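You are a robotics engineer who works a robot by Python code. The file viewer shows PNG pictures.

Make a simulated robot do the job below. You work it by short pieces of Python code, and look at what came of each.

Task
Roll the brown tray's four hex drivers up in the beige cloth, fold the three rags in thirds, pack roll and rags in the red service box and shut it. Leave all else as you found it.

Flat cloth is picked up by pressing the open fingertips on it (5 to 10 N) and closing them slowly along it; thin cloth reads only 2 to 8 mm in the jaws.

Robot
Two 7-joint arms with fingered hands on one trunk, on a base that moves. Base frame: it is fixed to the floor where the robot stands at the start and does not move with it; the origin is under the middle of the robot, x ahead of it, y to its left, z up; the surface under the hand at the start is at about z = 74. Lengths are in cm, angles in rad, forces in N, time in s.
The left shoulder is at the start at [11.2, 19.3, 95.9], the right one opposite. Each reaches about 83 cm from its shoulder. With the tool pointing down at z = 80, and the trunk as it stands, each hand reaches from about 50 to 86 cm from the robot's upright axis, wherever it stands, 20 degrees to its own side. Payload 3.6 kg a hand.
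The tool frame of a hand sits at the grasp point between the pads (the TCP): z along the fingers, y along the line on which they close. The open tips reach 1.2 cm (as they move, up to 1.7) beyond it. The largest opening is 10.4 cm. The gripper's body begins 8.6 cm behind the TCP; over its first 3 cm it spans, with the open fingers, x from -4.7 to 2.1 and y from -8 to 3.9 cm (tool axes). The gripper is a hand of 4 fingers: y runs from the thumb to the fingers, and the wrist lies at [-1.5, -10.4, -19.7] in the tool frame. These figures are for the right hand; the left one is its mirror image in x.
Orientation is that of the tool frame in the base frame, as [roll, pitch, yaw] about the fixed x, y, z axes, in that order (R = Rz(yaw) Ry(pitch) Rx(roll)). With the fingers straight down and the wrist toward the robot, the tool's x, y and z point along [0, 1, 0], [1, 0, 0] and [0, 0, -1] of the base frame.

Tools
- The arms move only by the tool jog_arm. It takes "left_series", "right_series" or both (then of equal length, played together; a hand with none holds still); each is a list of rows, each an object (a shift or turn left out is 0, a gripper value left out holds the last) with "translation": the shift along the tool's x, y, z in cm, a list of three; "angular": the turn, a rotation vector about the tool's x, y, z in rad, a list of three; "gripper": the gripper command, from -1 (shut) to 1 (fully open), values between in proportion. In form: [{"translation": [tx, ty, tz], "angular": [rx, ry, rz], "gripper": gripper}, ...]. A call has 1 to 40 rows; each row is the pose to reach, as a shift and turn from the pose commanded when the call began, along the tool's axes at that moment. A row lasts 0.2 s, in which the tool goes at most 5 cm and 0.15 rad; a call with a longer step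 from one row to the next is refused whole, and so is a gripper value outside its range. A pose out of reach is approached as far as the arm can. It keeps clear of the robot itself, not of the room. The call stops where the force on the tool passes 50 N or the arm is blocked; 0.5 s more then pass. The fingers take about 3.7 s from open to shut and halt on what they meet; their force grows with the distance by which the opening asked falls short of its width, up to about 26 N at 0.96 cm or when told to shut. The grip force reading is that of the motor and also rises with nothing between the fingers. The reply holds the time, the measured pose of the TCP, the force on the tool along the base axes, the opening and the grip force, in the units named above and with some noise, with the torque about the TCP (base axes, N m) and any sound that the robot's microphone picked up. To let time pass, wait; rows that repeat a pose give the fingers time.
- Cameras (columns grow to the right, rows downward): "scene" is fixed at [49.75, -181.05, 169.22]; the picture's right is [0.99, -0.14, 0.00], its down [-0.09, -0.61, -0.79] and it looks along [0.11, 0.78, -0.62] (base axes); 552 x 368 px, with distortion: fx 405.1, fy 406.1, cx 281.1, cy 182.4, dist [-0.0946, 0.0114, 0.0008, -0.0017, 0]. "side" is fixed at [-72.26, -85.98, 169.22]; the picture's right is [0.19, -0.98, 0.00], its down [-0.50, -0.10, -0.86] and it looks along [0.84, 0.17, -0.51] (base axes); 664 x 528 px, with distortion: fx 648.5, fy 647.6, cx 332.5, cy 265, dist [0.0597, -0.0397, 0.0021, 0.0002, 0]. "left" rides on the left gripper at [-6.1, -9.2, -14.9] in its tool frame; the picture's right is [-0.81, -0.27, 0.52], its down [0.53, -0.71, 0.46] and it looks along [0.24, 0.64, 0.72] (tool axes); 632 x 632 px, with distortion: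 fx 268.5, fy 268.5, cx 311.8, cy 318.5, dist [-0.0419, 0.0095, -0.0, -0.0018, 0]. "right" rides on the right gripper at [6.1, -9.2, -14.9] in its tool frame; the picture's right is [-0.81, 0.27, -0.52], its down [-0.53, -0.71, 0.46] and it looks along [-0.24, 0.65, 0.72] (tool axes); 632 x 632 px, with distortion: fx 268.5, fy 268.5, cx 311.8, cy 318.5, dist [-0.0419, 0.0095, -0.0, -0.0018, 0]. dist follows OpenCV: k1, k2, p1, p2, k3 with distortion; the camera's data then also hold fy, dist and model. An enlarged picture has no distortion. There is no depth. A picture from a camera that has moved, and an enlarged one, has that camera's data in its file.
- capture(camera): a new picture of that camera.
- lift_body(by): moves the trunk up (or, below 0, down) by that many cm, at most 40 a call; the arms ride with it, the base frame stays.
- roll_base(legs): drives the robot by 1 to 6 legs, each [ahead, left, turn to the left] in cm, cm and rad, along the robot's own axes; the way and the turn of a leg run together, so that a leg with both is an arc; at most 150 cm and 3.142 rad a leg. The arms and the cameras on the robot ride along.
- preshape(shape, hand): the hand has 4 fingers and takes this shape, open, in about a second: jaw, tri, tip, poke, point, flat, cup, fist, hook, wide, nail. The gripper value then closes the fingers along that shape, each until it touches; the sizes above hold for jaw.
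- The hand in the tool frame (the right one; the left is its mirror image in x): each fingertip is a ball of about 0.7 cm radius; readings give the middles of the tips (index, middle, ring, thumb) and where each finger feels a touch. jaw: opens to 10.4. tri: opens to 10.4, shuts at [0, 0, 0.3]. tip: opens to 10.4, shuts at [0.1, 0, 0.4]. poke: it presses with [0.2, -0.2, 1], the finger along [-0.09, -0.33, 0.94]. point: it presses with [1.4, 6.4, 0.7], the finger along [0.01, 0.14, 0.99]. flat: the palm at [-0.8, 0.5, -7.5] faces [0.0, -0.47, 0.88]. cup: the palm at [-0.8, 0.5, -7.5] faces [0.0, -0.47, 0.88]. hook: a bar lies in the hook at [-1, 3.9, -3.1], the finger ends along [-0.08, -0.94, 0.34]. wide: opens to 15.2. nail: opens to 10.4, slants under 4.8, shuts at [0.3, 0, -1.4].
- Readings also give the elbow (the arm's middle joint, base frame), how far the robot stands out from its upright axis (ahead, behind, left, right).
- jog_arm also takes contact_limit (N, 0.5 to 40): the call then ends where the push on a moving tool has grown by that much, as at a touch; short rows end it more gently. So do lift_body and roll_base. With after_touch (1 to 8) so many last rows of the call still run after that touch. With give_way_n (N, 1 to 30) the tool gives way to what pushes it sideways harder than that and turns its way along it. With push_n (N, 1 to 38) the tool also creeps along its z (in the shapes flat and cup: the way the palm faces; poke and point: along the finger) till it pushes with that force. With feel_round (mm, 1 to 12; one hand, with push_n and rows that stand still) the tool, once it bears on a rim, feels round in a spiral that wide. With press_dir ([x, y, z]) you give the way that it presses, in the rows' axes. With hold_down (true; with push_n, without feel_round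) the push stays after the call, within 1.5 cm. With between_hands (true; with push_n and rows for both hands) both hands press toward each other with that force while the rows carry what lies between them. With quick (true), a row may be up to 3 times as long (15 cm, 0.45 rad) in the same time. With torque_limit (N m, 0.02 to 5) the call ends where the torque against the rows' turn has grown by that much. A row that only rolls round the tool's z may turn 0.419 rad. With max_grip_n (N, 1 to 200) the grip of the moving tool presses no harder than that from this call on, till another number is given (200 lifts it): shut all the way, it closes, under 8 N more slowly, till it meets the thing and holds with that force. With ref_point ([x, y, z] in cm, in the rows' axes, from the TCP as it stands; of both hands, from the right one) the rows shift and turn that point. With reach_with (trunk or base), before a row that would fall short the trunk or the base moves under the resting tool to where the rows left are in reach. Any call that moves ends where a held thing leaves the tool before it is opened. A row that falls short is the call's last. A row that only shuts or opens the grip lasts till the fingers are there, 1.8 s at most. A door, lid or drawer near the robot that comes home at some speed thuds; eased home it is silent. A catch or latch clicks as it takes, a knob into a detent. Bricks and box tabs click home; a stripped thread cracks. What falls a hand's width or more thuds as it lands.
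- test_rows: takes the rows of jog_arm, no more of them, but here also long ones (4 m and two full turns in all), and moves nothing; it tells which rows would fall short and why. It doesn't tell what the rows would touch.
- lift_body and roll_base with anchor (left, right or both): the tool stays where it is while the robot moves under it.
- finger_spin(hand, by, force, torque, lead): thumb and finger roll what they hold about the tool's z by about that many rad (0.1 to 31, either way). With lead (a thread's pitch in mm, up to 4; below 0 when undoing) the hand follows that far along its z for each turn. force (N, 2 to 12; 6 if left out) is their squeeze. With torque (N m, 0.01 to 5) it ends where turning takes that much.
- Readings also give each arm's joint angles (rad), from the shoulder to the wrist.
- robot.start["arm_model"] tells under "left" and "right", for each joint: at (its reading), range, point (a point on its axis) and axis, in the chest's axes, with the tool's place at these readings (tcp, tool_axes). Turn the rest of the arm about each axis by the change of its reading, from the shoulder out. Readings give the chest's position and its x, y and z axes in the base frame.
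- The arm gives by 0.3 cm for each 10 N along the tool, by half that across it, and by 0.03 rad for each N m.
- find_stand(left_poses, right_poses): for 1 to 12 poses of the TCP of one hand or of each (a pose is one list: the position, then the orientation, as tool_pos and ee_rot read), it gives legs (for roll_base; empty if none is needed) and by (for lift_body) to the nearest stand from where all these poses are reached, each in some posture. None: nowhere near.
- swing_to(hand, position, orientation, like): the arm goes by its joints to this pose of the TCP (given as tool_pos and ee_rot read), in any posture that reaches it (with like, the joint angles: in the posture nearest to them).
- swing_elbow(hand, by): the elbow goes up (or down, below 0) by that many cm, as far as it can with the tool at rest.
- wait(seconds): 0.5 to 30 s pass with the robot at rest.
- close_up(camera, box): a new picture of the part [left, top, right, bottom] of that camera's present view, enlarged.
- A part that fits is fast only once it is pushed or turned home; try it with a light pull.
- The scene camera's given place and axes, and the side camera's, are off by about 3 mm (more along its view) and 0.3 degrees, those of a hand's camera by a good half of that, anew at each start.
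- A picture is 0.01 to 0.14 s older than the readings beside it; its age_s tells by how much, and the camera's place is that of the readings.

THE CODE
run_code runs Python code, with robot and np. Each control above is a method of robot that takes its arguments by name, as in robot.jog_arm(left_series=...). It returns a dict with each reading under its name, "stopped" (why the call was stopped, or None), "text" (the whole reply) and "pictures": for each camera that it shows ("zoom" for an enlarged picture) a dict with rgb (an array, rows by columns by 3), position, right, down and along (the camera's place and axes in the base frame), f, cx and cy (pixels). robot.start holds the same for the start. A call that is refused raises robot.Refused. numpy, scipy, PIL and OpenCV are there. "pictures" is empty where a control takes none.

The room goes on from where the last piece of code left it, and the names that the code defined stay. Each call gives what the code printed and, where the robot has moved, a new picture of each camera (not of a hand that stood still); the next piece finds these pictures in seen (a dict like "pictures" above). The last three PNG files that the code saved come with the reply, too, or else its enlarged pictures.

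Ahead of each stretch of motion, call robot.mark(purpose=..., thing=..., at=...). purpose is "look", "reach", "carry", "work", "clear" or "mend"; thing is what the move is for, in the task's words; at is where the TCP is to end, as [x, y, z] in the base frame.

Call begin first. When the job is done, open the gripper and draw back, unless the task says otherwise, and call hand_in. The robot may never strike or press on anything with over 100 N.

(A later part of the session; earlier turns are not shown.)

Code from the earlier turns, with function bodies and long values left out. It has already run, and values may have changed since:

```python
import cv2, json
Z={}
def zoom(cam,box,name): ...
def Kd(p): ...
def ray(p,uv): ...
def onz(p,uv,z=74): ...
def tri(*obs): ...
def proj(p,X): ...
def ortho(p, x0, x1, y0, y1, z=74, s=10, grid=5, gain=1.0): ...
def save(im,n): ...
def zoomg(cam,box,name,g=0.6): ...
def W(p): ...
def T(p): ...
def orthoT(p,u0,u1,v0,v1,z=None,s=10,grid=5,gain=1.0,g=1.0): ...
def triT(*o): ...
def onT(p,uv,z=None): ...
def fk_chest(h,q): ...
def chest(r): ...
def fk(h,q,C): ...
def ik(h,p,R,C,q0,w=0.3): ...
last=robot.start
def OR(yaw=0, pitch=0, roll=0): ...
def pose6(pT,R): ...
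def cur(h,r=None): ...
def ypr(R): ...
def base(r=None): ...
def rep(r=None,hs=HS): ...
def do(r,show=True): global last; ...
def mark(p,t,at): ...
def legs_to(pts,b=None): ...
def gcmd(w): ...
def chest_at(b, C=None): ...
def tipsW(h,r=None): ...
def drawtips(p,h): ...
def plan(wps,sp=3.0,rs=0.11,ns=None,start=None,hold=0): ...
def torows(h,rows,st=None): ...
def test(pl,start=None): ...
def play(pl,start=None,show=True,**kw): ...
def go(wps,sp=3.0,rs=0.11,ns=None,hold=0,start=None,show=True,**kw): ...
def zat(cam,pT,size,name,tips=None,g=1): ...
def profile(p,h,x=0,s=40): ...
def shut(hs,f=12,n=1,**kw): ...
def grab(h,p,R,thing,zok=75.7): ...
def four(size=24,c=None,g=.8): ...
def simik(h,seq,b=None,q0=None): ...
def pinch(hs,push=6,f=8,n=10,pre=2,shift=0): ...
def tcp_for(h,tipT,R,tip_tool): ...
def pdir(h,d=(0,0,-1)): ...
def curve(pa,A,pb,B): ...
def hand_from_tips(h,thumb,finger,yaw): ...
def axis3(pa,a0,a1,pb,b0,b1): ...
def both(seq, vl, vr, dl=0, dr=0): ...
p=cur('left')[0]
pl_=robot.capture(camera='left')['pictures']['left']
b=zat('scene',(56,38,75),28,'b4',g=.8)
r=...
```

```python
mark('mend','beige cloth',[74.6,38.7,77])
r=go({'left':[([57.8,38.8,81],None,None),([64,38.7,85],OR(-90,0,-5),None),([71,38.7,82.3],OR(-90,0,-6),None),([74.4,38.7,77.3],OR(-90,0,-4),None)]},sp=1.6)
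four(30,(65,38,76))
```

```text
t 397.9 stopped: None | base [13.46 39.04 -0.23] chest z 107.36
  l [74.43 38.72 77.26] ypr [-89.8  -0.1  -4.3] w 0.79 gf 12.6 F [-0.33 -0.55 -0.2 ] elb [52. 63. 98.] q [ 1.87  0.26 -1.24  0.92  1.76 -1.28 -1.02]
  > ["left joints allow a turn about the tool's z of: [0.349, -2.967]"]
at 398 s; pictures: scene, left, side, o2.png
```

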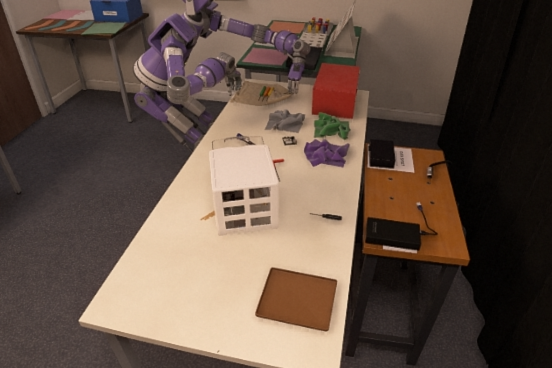

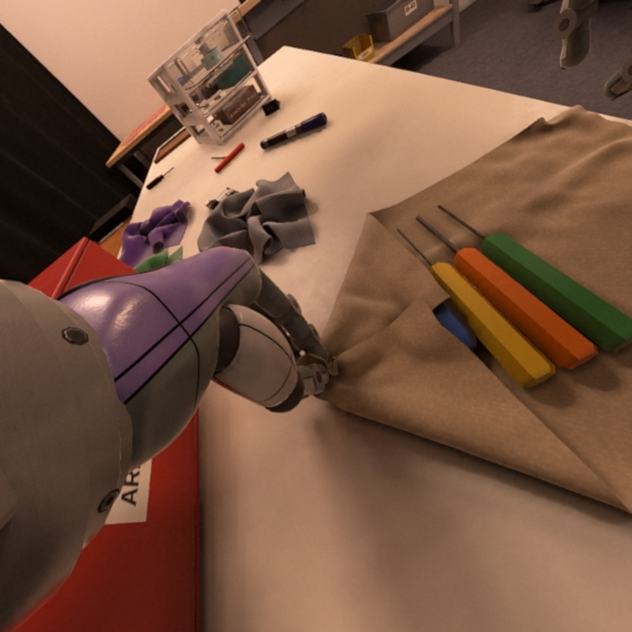

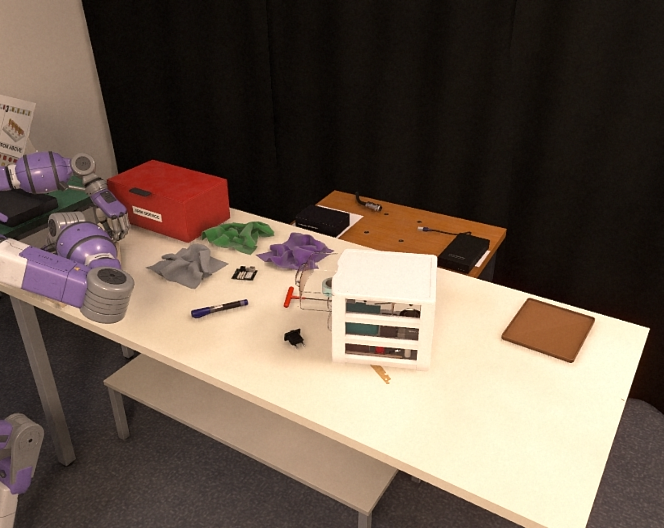

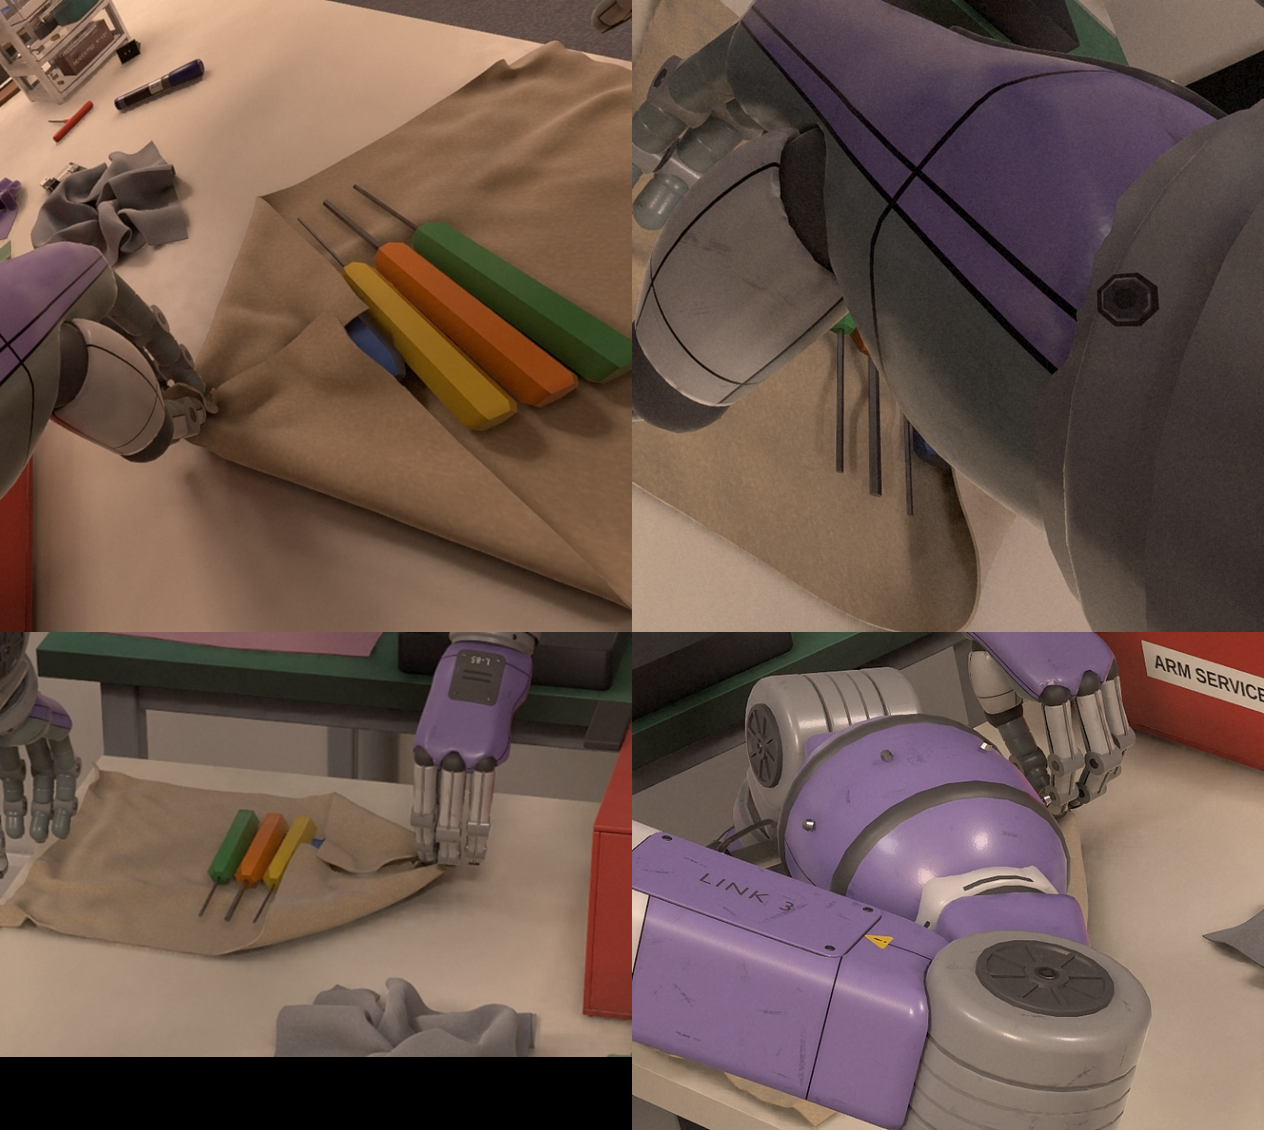

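```python
a=zat('left',(67,38,75.5),14,'b1',g=.7);save(a['im'],'o1')
b=zat('scene',(66,36,75.5),11,'b2',g=.75); save(cv2.resize(b['im'],None,fx=2,fy=2,interpolation=cv2.INTER_CUBIC),'o2')
pl_=robot.capture(camera='left')['pictures']['left']
save(orthoT(pl_,50,80,20,56,z=75.5,s=24,g=.7),'o3')
```

```text
at 398 s; pictures: o1.png, o2.png, o3.png
```

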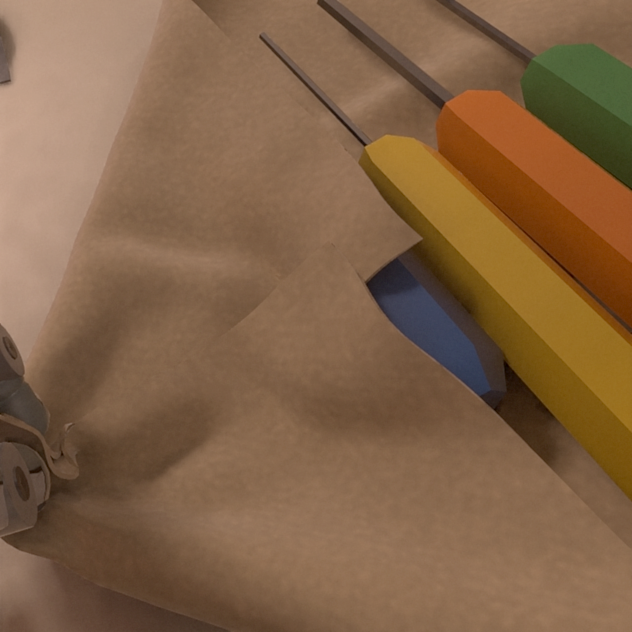

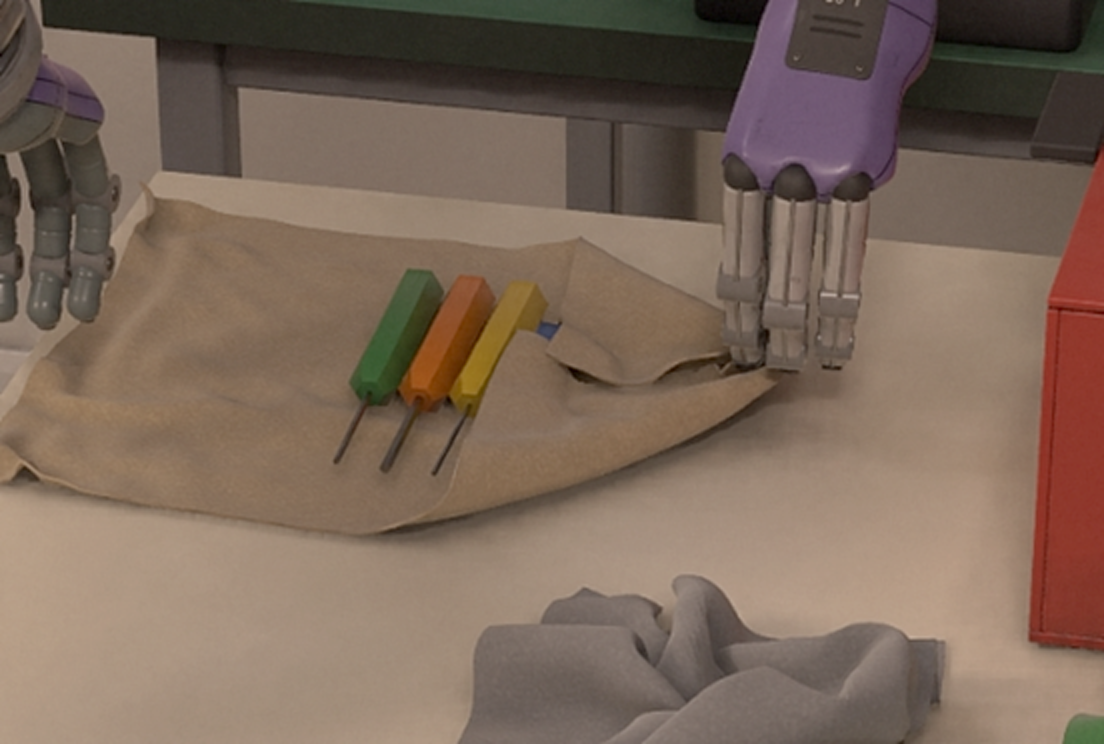

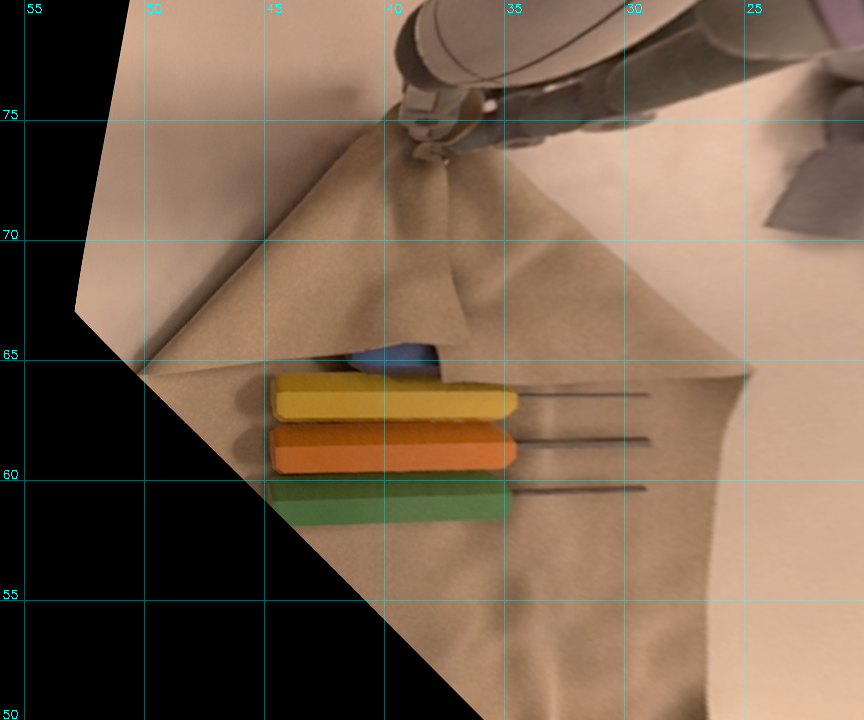

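```python
mark('mend','beige cloth',[67.9,37.5,78.2])
r=go({'left':[([74.6,38.7,76.2],OR(-90,0,-2),None),([74.7,38.7,76.2],None,3.0),([74,38.6,78.8],OR(-90),3.6),([68.2,37.6,78.6],OR(-90,-8),4.0)]},ns=[2,3,3,5])
a=zat('left',(67,38,75.5),13,'b1',tips='left',g=.7);save(a['im'],'o1')
b=zat('scene',(67,38,75.5),11,'b2',g=.75); save(cv2.resize(b['im'],None,fx=2,fy=2,interpolation=cv2.INTER_CUBIC),'o2')
pl_=robot.capture(camera='left')['pictures']['left']
save(orthoT(pl_,50,80,20,56,z=75.5,s=24,g=.7),'o3')
```

```text
t 401.6 stopped: None | base [13.46 39.04 -0.23] chest z 107.44
  l [68.15 37.59 78.59] ypr [-90.   -7.9   0.3] w 3.96 gf 0.0 F [ 0.08 -0.5   0.  ] elb [51. 68. 99.] q [ 1.91  0.41 -1.38  1.43  1.61 -1.19 -0.64]
  > ["left joints allow a turn about the tool's z of: [1.222, -3.491]"]
at 402 s; pictures: scene, left, side, o1.png, o2.png, o3.png
```

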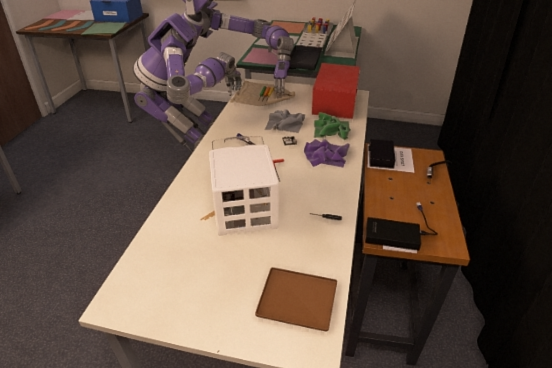

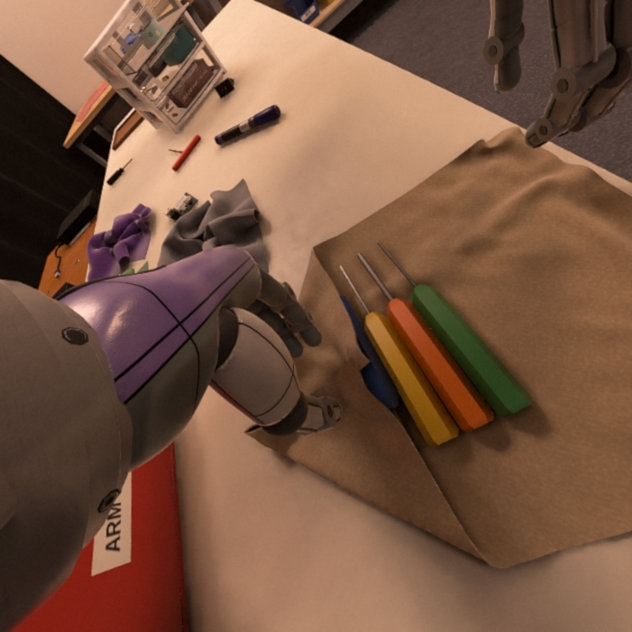

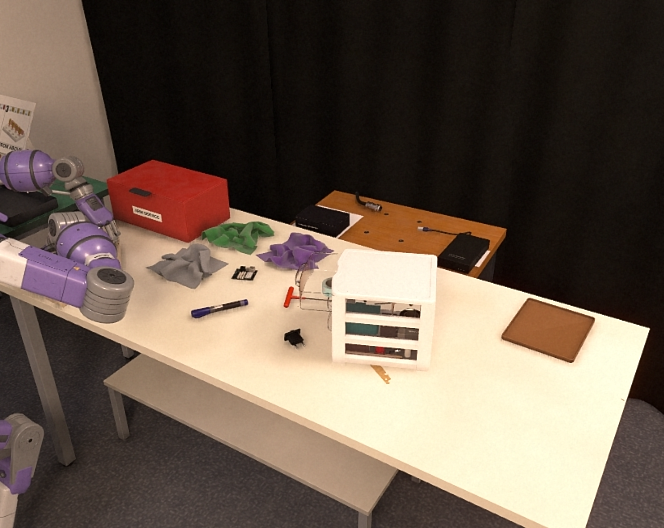

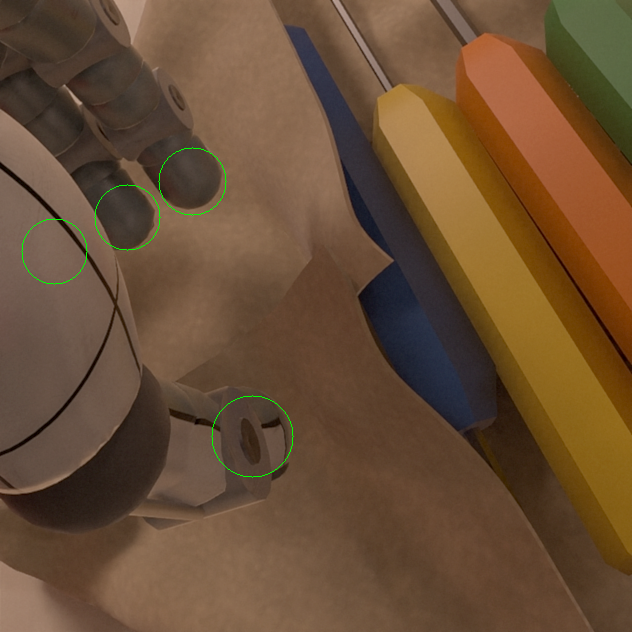

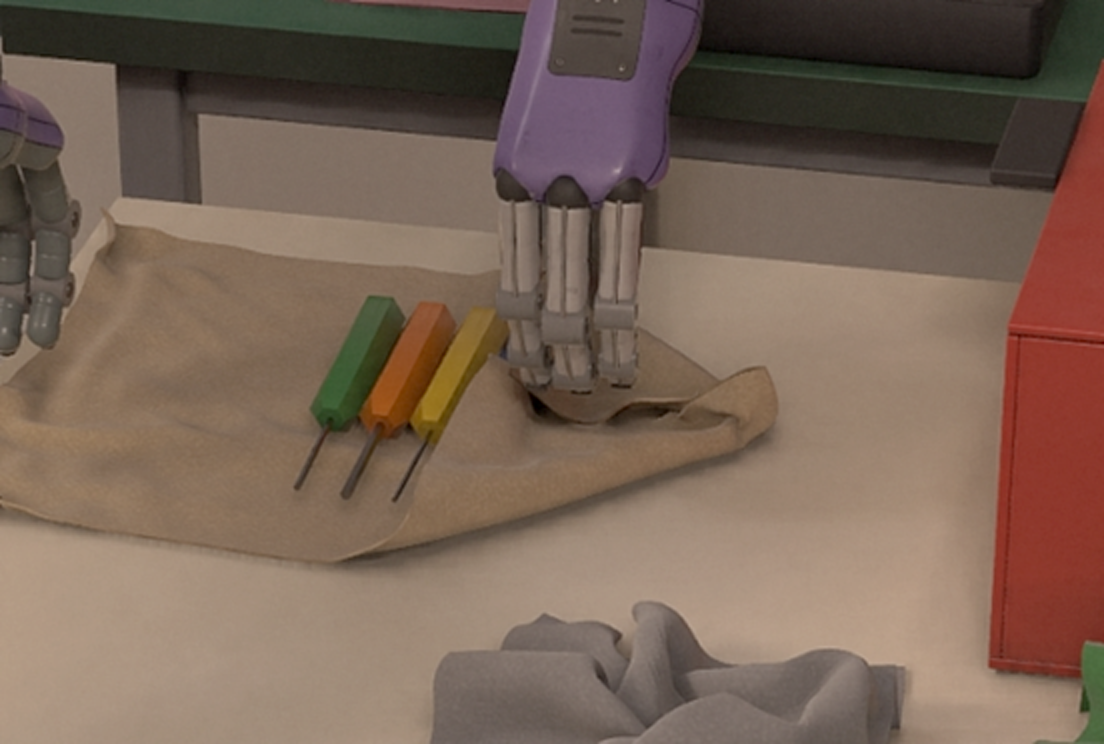

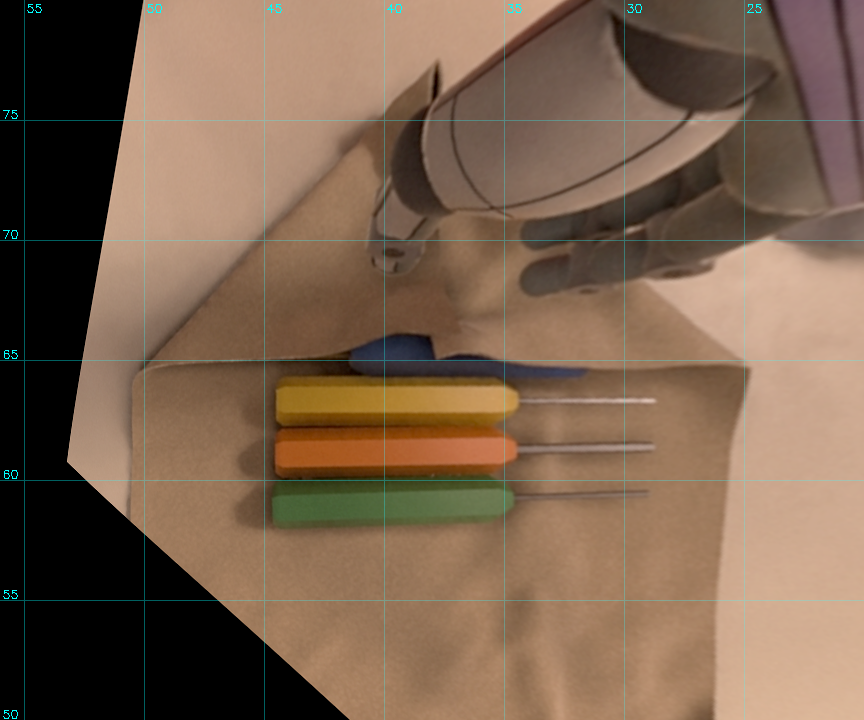

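```python
R=OR(-90,18)
def thumb_tcp(h,ball,R,w): return tcp_for(h,ball,R,[0,-(w/2+.73),.33])
p1=thumb_tcp('left',[67.6,39.4,76.3],R,4.0);p2=thumb_tcp('left',[67.6,39.4,74.8],R,4.0)
simik('left',[(p1,R),(p2+[8,8,0],R)])
mark('mend','beige cloth',p2+[7.6,7.6,0])
r=go({'left':[(p1,R,4.0)]},ns=[5])
r=go({'left':[(p2,R,4.0)]},ns=[4],contact_limit=1.5)
print(T(tipsW('left')).round(2))
p=cur('left')[0]
r=go({'left':[(p+[4,4,0],None,None)]},ns=[6],push_n=2,press_dir=pdir('left'))
four(26,(68,40,75))
```

```text
l [67.6  36.91 77.46] [-90.  18.  -0.] q [ 1.63  0.54 -1.14  1.45  1.85 -0.99 -0.99] err 0.0 0.00 elb [47. 72. 93.] wr [69. 53. 93.]
  l [75.6  44.91 75.96] [-90.  18.  -0.] q [ 1.7   0.43 -1.05  0.89  1.99 -1.26 -1.4 ] err 0.0 0.00 elb [49. 69. 94.] wr [77. 61. 91.]
t 403.2 stopped: None | base [13.46 39.04 -0.23] chest z 107.43
  l [67.62 36.92 77.51] ypr [-90.   18.1  -0.3] w 3.96 gf 0.0 F [-0.2   0.25  0.1 ] elb [47. 72. 93.] q [ 1.63  0.55 -1.14  1.45  1.86 -0.99 -1.  ]
  > ["left joints allow a turn about the tool's z of: [2.094, -3.491]"]
t 404.8 stopped: stopped in row 4 (left hand): the force on the tool changed by as much as was asked; the commanded pose now lies on the row's line, as far along as the tool got | base [13.46 39.04 -0.23] chest z 107.43
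  l [67.57 36.84 76.16] ypr [-90.1  17.9   0.3] w 3.84 gf 0.0 F [0.19 0.07 2.2 ] elb [47. 71. 92.] q [ 1.61  0.54 -1.14  1.44  1.85 -0.98 -1.02]
  > ["left joints allow a turn about the tool's z of: [2.094, -3.665]", "stopped in row 4 (left hand): the force on the tool changed by as much as was asked; the commanded pose now lies on the row's line, as far along as the tool got"]
[[66.97 34.2  76.55]
 [68.62 34.11 76.61]
 [70.3  34.28 77.  ]
 [67.59 39.33 75.  ]]
t 406.5 stopped: None | base [13.46 39.04 -0.23] chest z 107.43
  l [71.59 40.93 76.11] ypr [-90.2  18.    0.3] w 4.03 gf 0.0 F [-1.13 -0.42  2.7 ] elb [48. 71. 93.] q [ 1.63  0.51 -1.08  1.21  1.93 -1.11 -1.2 ]
  > ["left joints allow a turn about the tool's z of: [0.873, -4.014]"]
at 407 s; pictures: scene, left, side, o2.png
```

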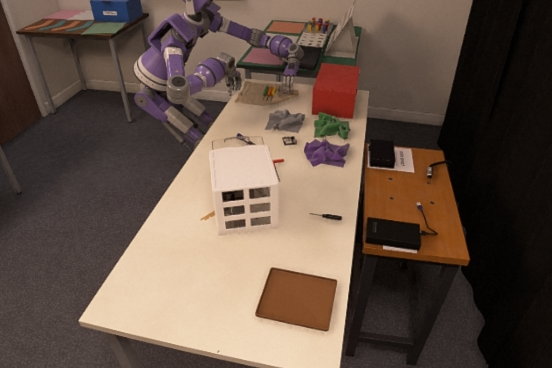

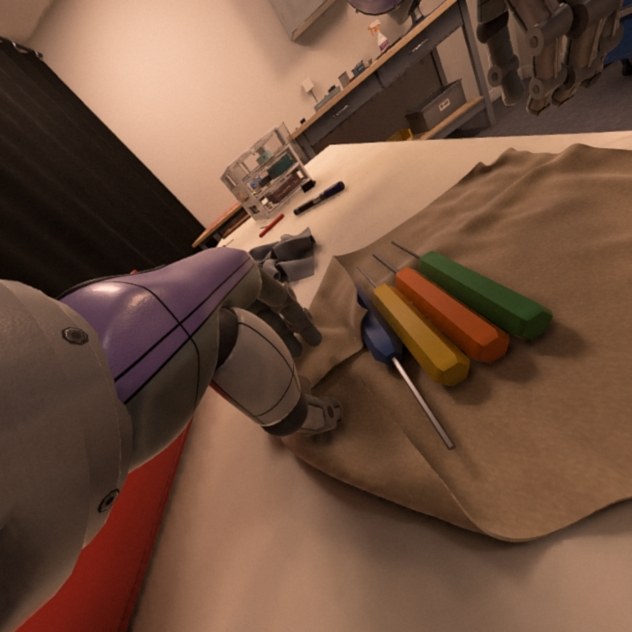

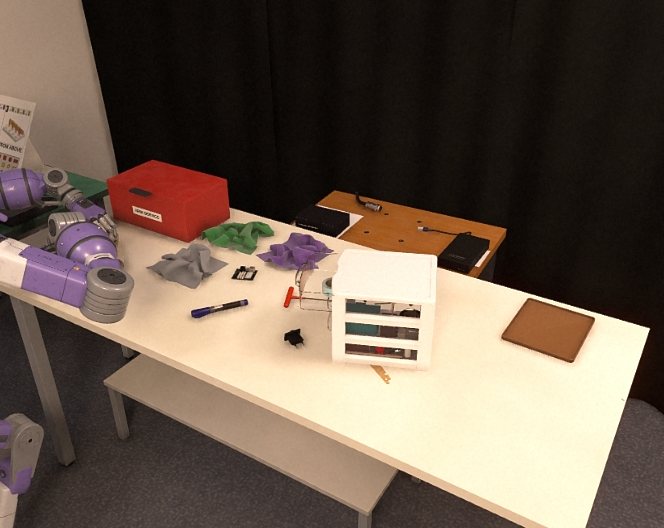

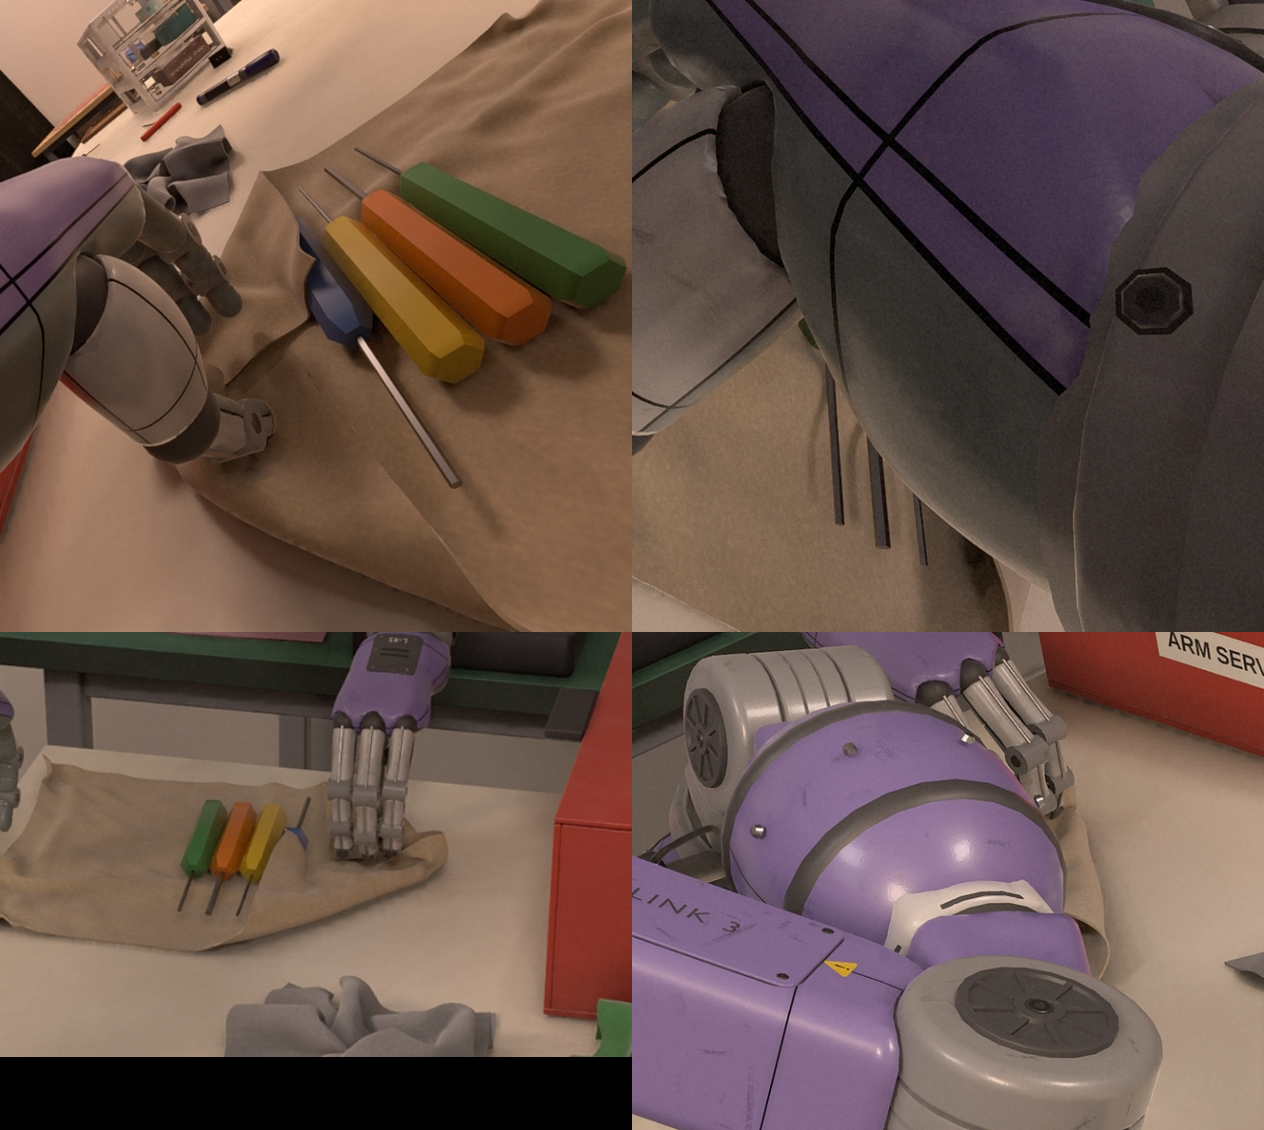

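```python
pl_=robot.capture(camera='left')['pictures']['left']
b=zat('scene',(62,38,75),30,'b4',g=.8)
save(np.hstack([orthoT(pl_,42,84,20,56,z=74.4,s=20,g=.7),orthoT(b,42,84,20,56,z=74.2,s=20,g=.8)]),'o1')
```

```text
at 407 s; pictures: o1.png
```

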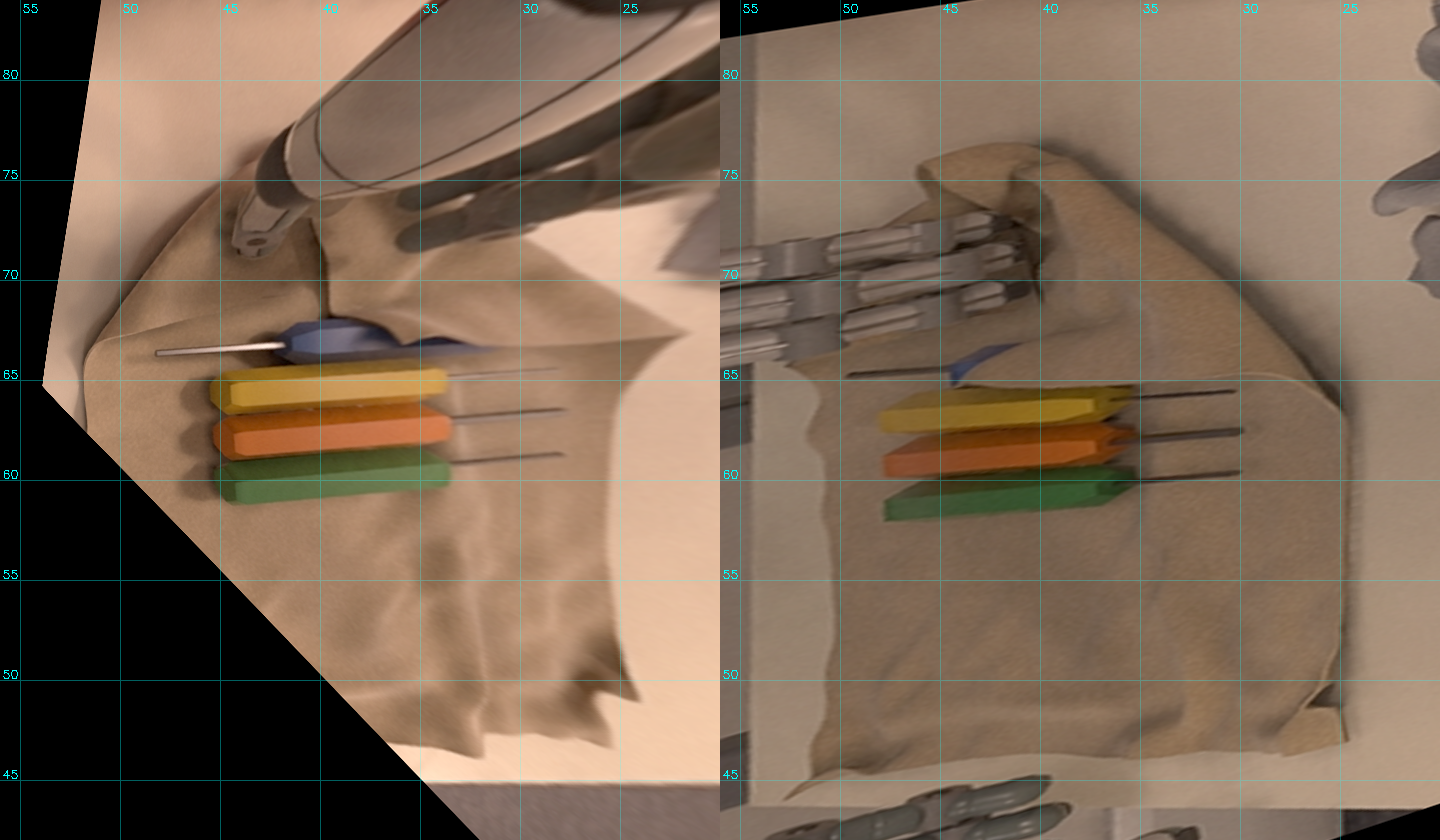

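```python
p=cur('left')[0]
r=go({'left':[(p+[4.6,5,0.03],None,None)]},ns=[7],push_n=1,press_dir=pdir('left'))
if not r['stopped']:
    p=cur('left')[0]
    r=go({'left':[(p+[.8,1.2,1.2],None,None),(p+[.3,2,4.5],OR(-90,8),None)]},ns=[2,3])
pl_=robot.capture(camera='left')['pictures']['left']
b=zat('scene',(66,38,75),30,'b4',g=.8)
save(np.hstack([orthoT(pl_,50,86,20,56,z=74.4,s=20,g=.7),orthoT(b,50,86,20,56,z=74.2,s=20,g=.8)]),'o1')
b=zat('scene',(72,40,75.5),13,'b2',g=.75); save(cv2.resize(b['im'],None,fx=2,fy=2,interpolation=cv2.INTER_CUBIC),'o2')
```

```text
t 408.5 stopped: None | base [13.46 39.04 -0.23] chest z 107.43
  l [76.22 45.9  76.16] ypr [-90.2  18.    0.2] w 4.07 gf 0.1 F [-0.63 -0.02 -0.1 ] elb [50. 68. 94.] q [ 1.71  0.42 -1.02  0.83  1.98 -1.29 -1.43]
  > ["left joints allow a turn about the tool's z of: [0.175, -3.665]"]
t 409.9 stopped: None | base [13.46 39.04 -0.23] chest z 107.43
  l [76.48 47.95 80.67] ypr [-89.8   8.    0.1] w 4.07 gf 0.1 F [-0.14 -0.48 -0.1 ] elb [50. 70. 98.] q [ 1.83  0.47 -1.08  0.95  1.86 -1.35 -1.23]
  > ["left joints allow a turn about the tool's z of: [0.349, -3.491]"]
at 410 s; pictures: scene, left, side, o1.png, o2.png
```

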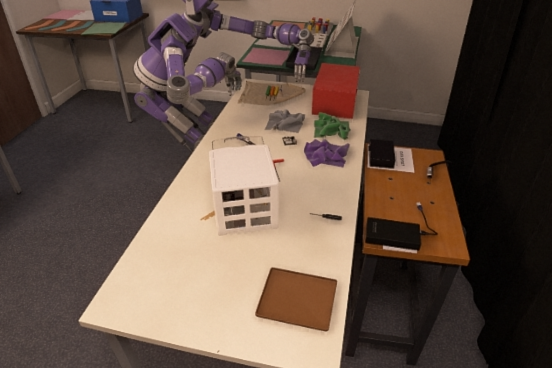

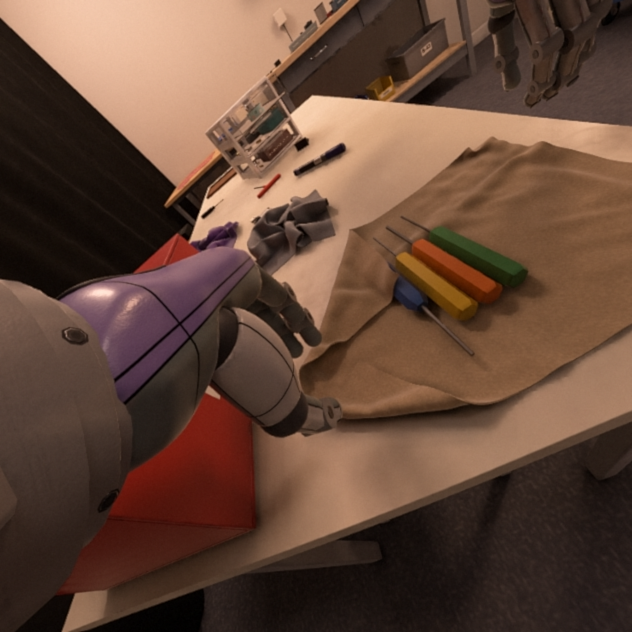

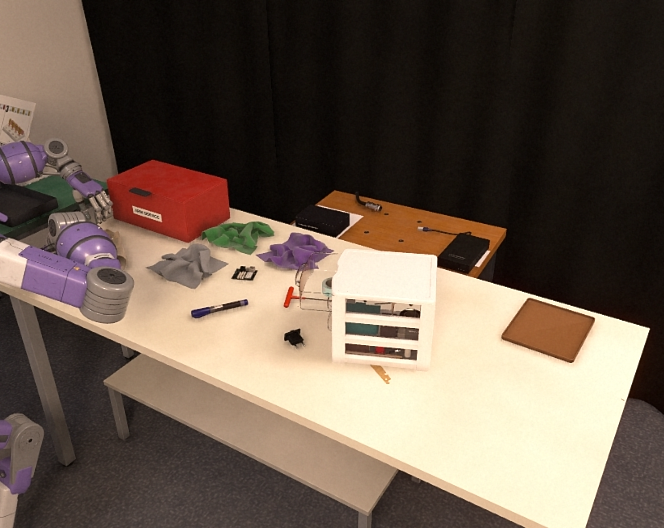

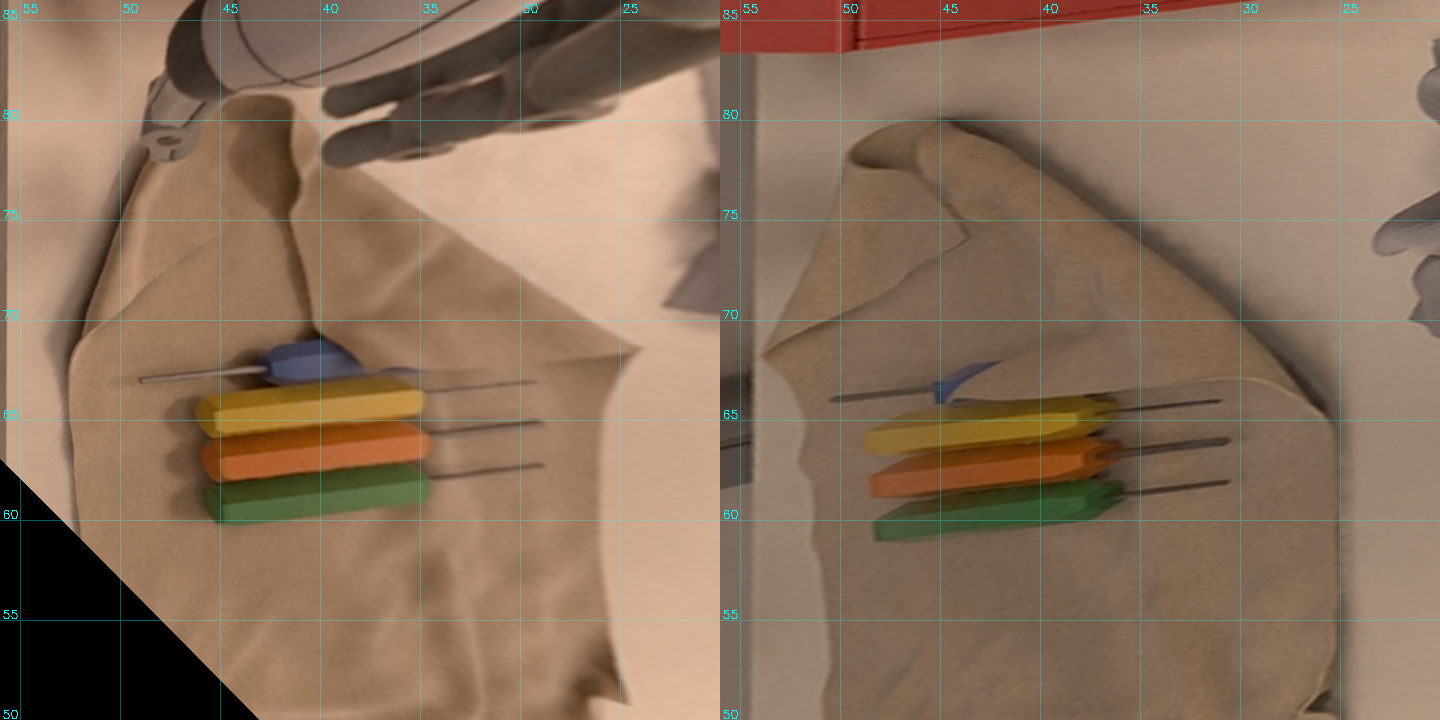

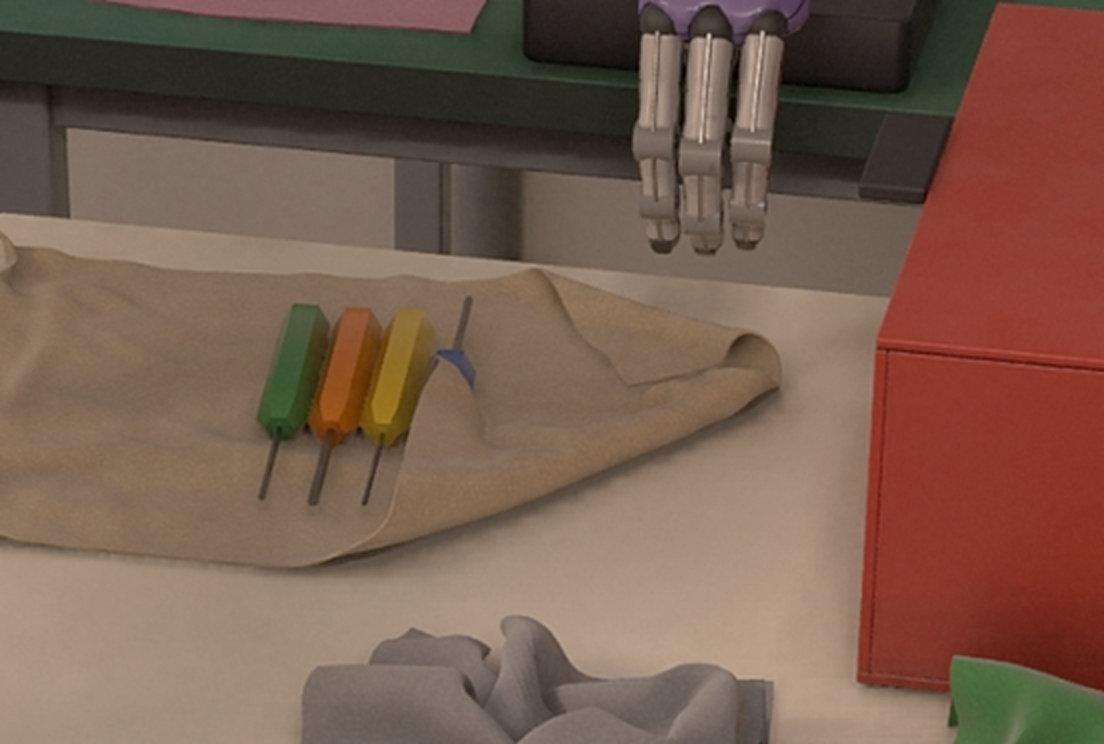

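```python
mark('mend','beige cloth',[70.6,39.9,78.3])
r=go({'left':[([74,52,82],OR(-80),3.4),([69,55.5,82.5],OR(-62),2.6),([67,56,82.5],OR(-55),2.3)],
      'right':[([53,31,81],None,4.2),([65,37,81],OR(90,-5),4.0),([70.6,39.9,78.5],OR(90,-8),4.0)]},ns=[4,5,4])
a=zat('right',(71,40,75.5),13,'b1',tips='right',g=.7);save(a['im'],'o1')
b=zat('left',(71,40,75.5),13,'b2',g=.7);save(b['im'],'o2')
pr_=robot.capture(camera='right')['pictures']['right']
print(T(tipsW('right')).round(2))
```

```text
t 412.9 stopped: None | base [13.46 39.04 -0.23] chest z 107.4
  l [67.05 55.93 82.53] ypr [-54.9  -0.2  -0.1] w 2.5 gf 0.2 F [ 0.21 -0.56  0.3 ] elb [ 40.  83. 100.] q [ 1.75  1.03 -1.15  1.85  1.51 -1.05 -0.22]
  r [70.59 39.87 78.51] ypr [90.2 -8.   0.2] w 4.0 gf 0.0 F [0.12 0.26 0.4 ] elb [51. 13. 96.] q [ 1.78  0.29 -1.11  1.26  1.44 -1.38 -0.74]
  > ["left joints allow a turn about the tool's z of: [2.793, -2.967]", "right joints allow a turn about the tool's z of: [2.793, -0.698]"]
[[69.95 42.44 77.79]
 [71.67 42.64 77.75]
 [73.4  42.66 78.07]
 [70.65 37.11 78.58]]
at 413 s; pictures: scene, right, left, side, o1.png, o2.png
```

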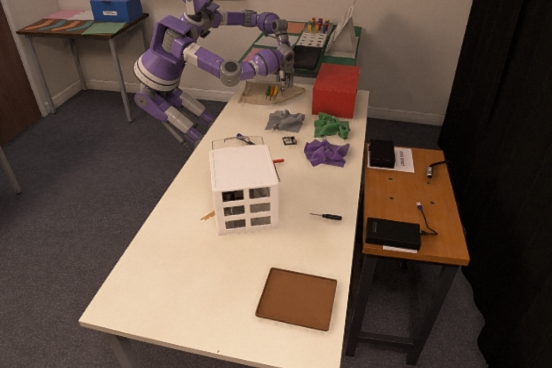

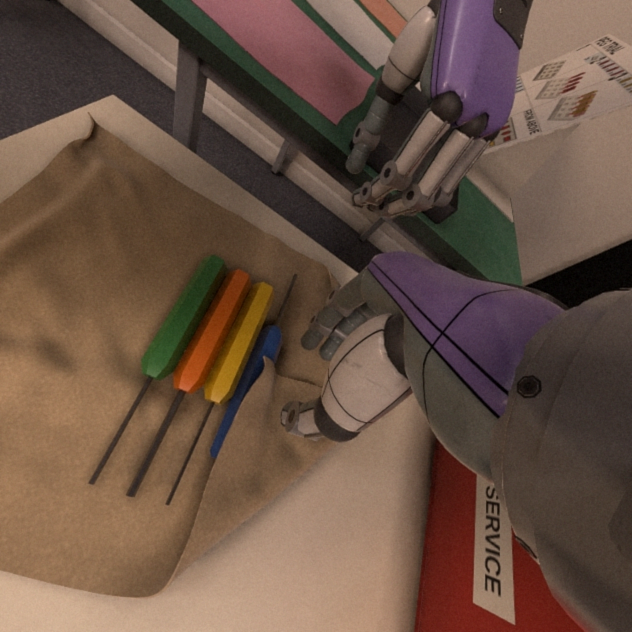

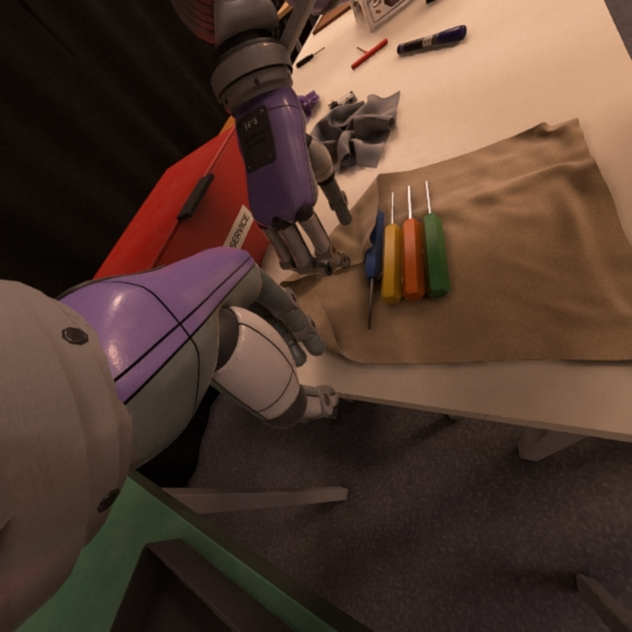

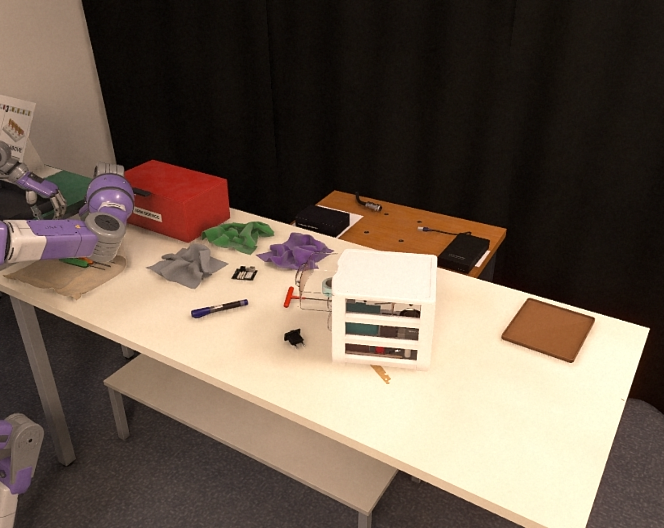

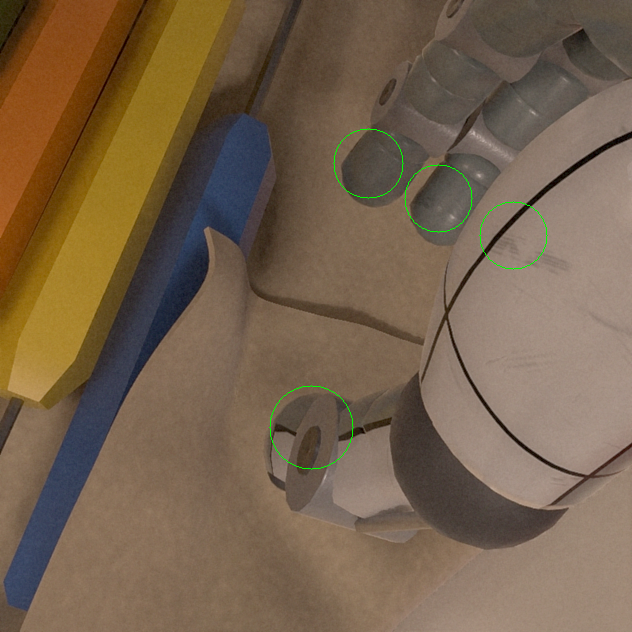

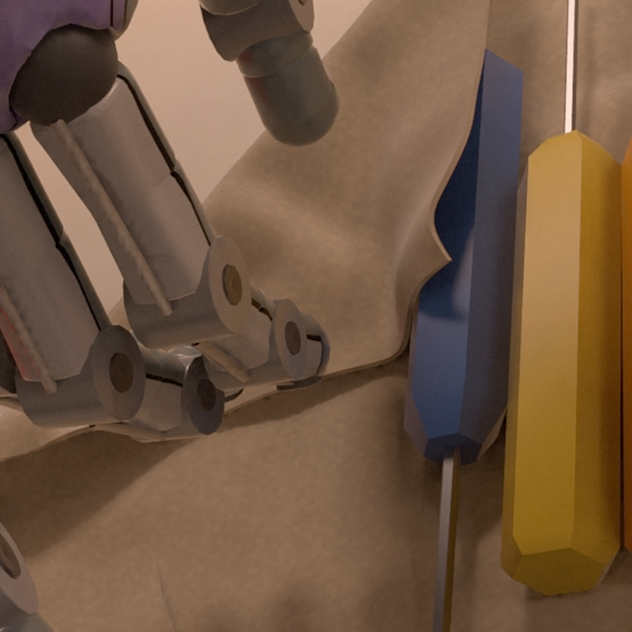

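```python
A=Z['b1'];B=Z['b2']
print('tip',triT((A,(207,228)),(B,(451,260))))
print('foot',triT((A,(255,290)),(B,(405,352))))
curve(A,[(208,255),(200,285),(180,315),(155,350),(125,405),(90,480),(45,575)],B,[(451,260),(440,240),(433,220),(438,200),(455,165),(470,130),(482,80),(488,30)])
curve(A,[(225,235),(243,252),(250,275)],B,[(451,260),(435,272),(420,287),(411,305),(408,335),(405,352)])
print('blue sh',triT((A,(250,113)),(B,(451,452))))
```

```text
tip (array([67.78, 39.99, 76.49]), array([0.11, 0.11]))
foot (array([69.67, 40.16, 74.26]), array([0.19, 0.19]))
(208, 255) [68.   39.37 76.99] 0.1
(200, 285) [68.22 38.94 76.56] 0.08
(180, 315) [68.42 38.63 75.36] 0.0
(155, 350) [68.1  37.56 76.35] 0.01
(125, 405) [68.15 36.55 75.99] 0.0
(90, 480) [68.31 35.26 75.5 ] 0.0
(45, 575) [68.41 33.66 75.25] 0.01
(225, 235) [68.33 40.21 76.19] 0.0
(243, 252) [69.09 40.57 74.94] 0.0
(250, 275) [69.46 40.35 74.47] 0.21
blue sh (array([67.73, 43.42, 75.03]), array([0.07, 0.07]))
at 413 s; pictures: none, as the robot has not moved
```

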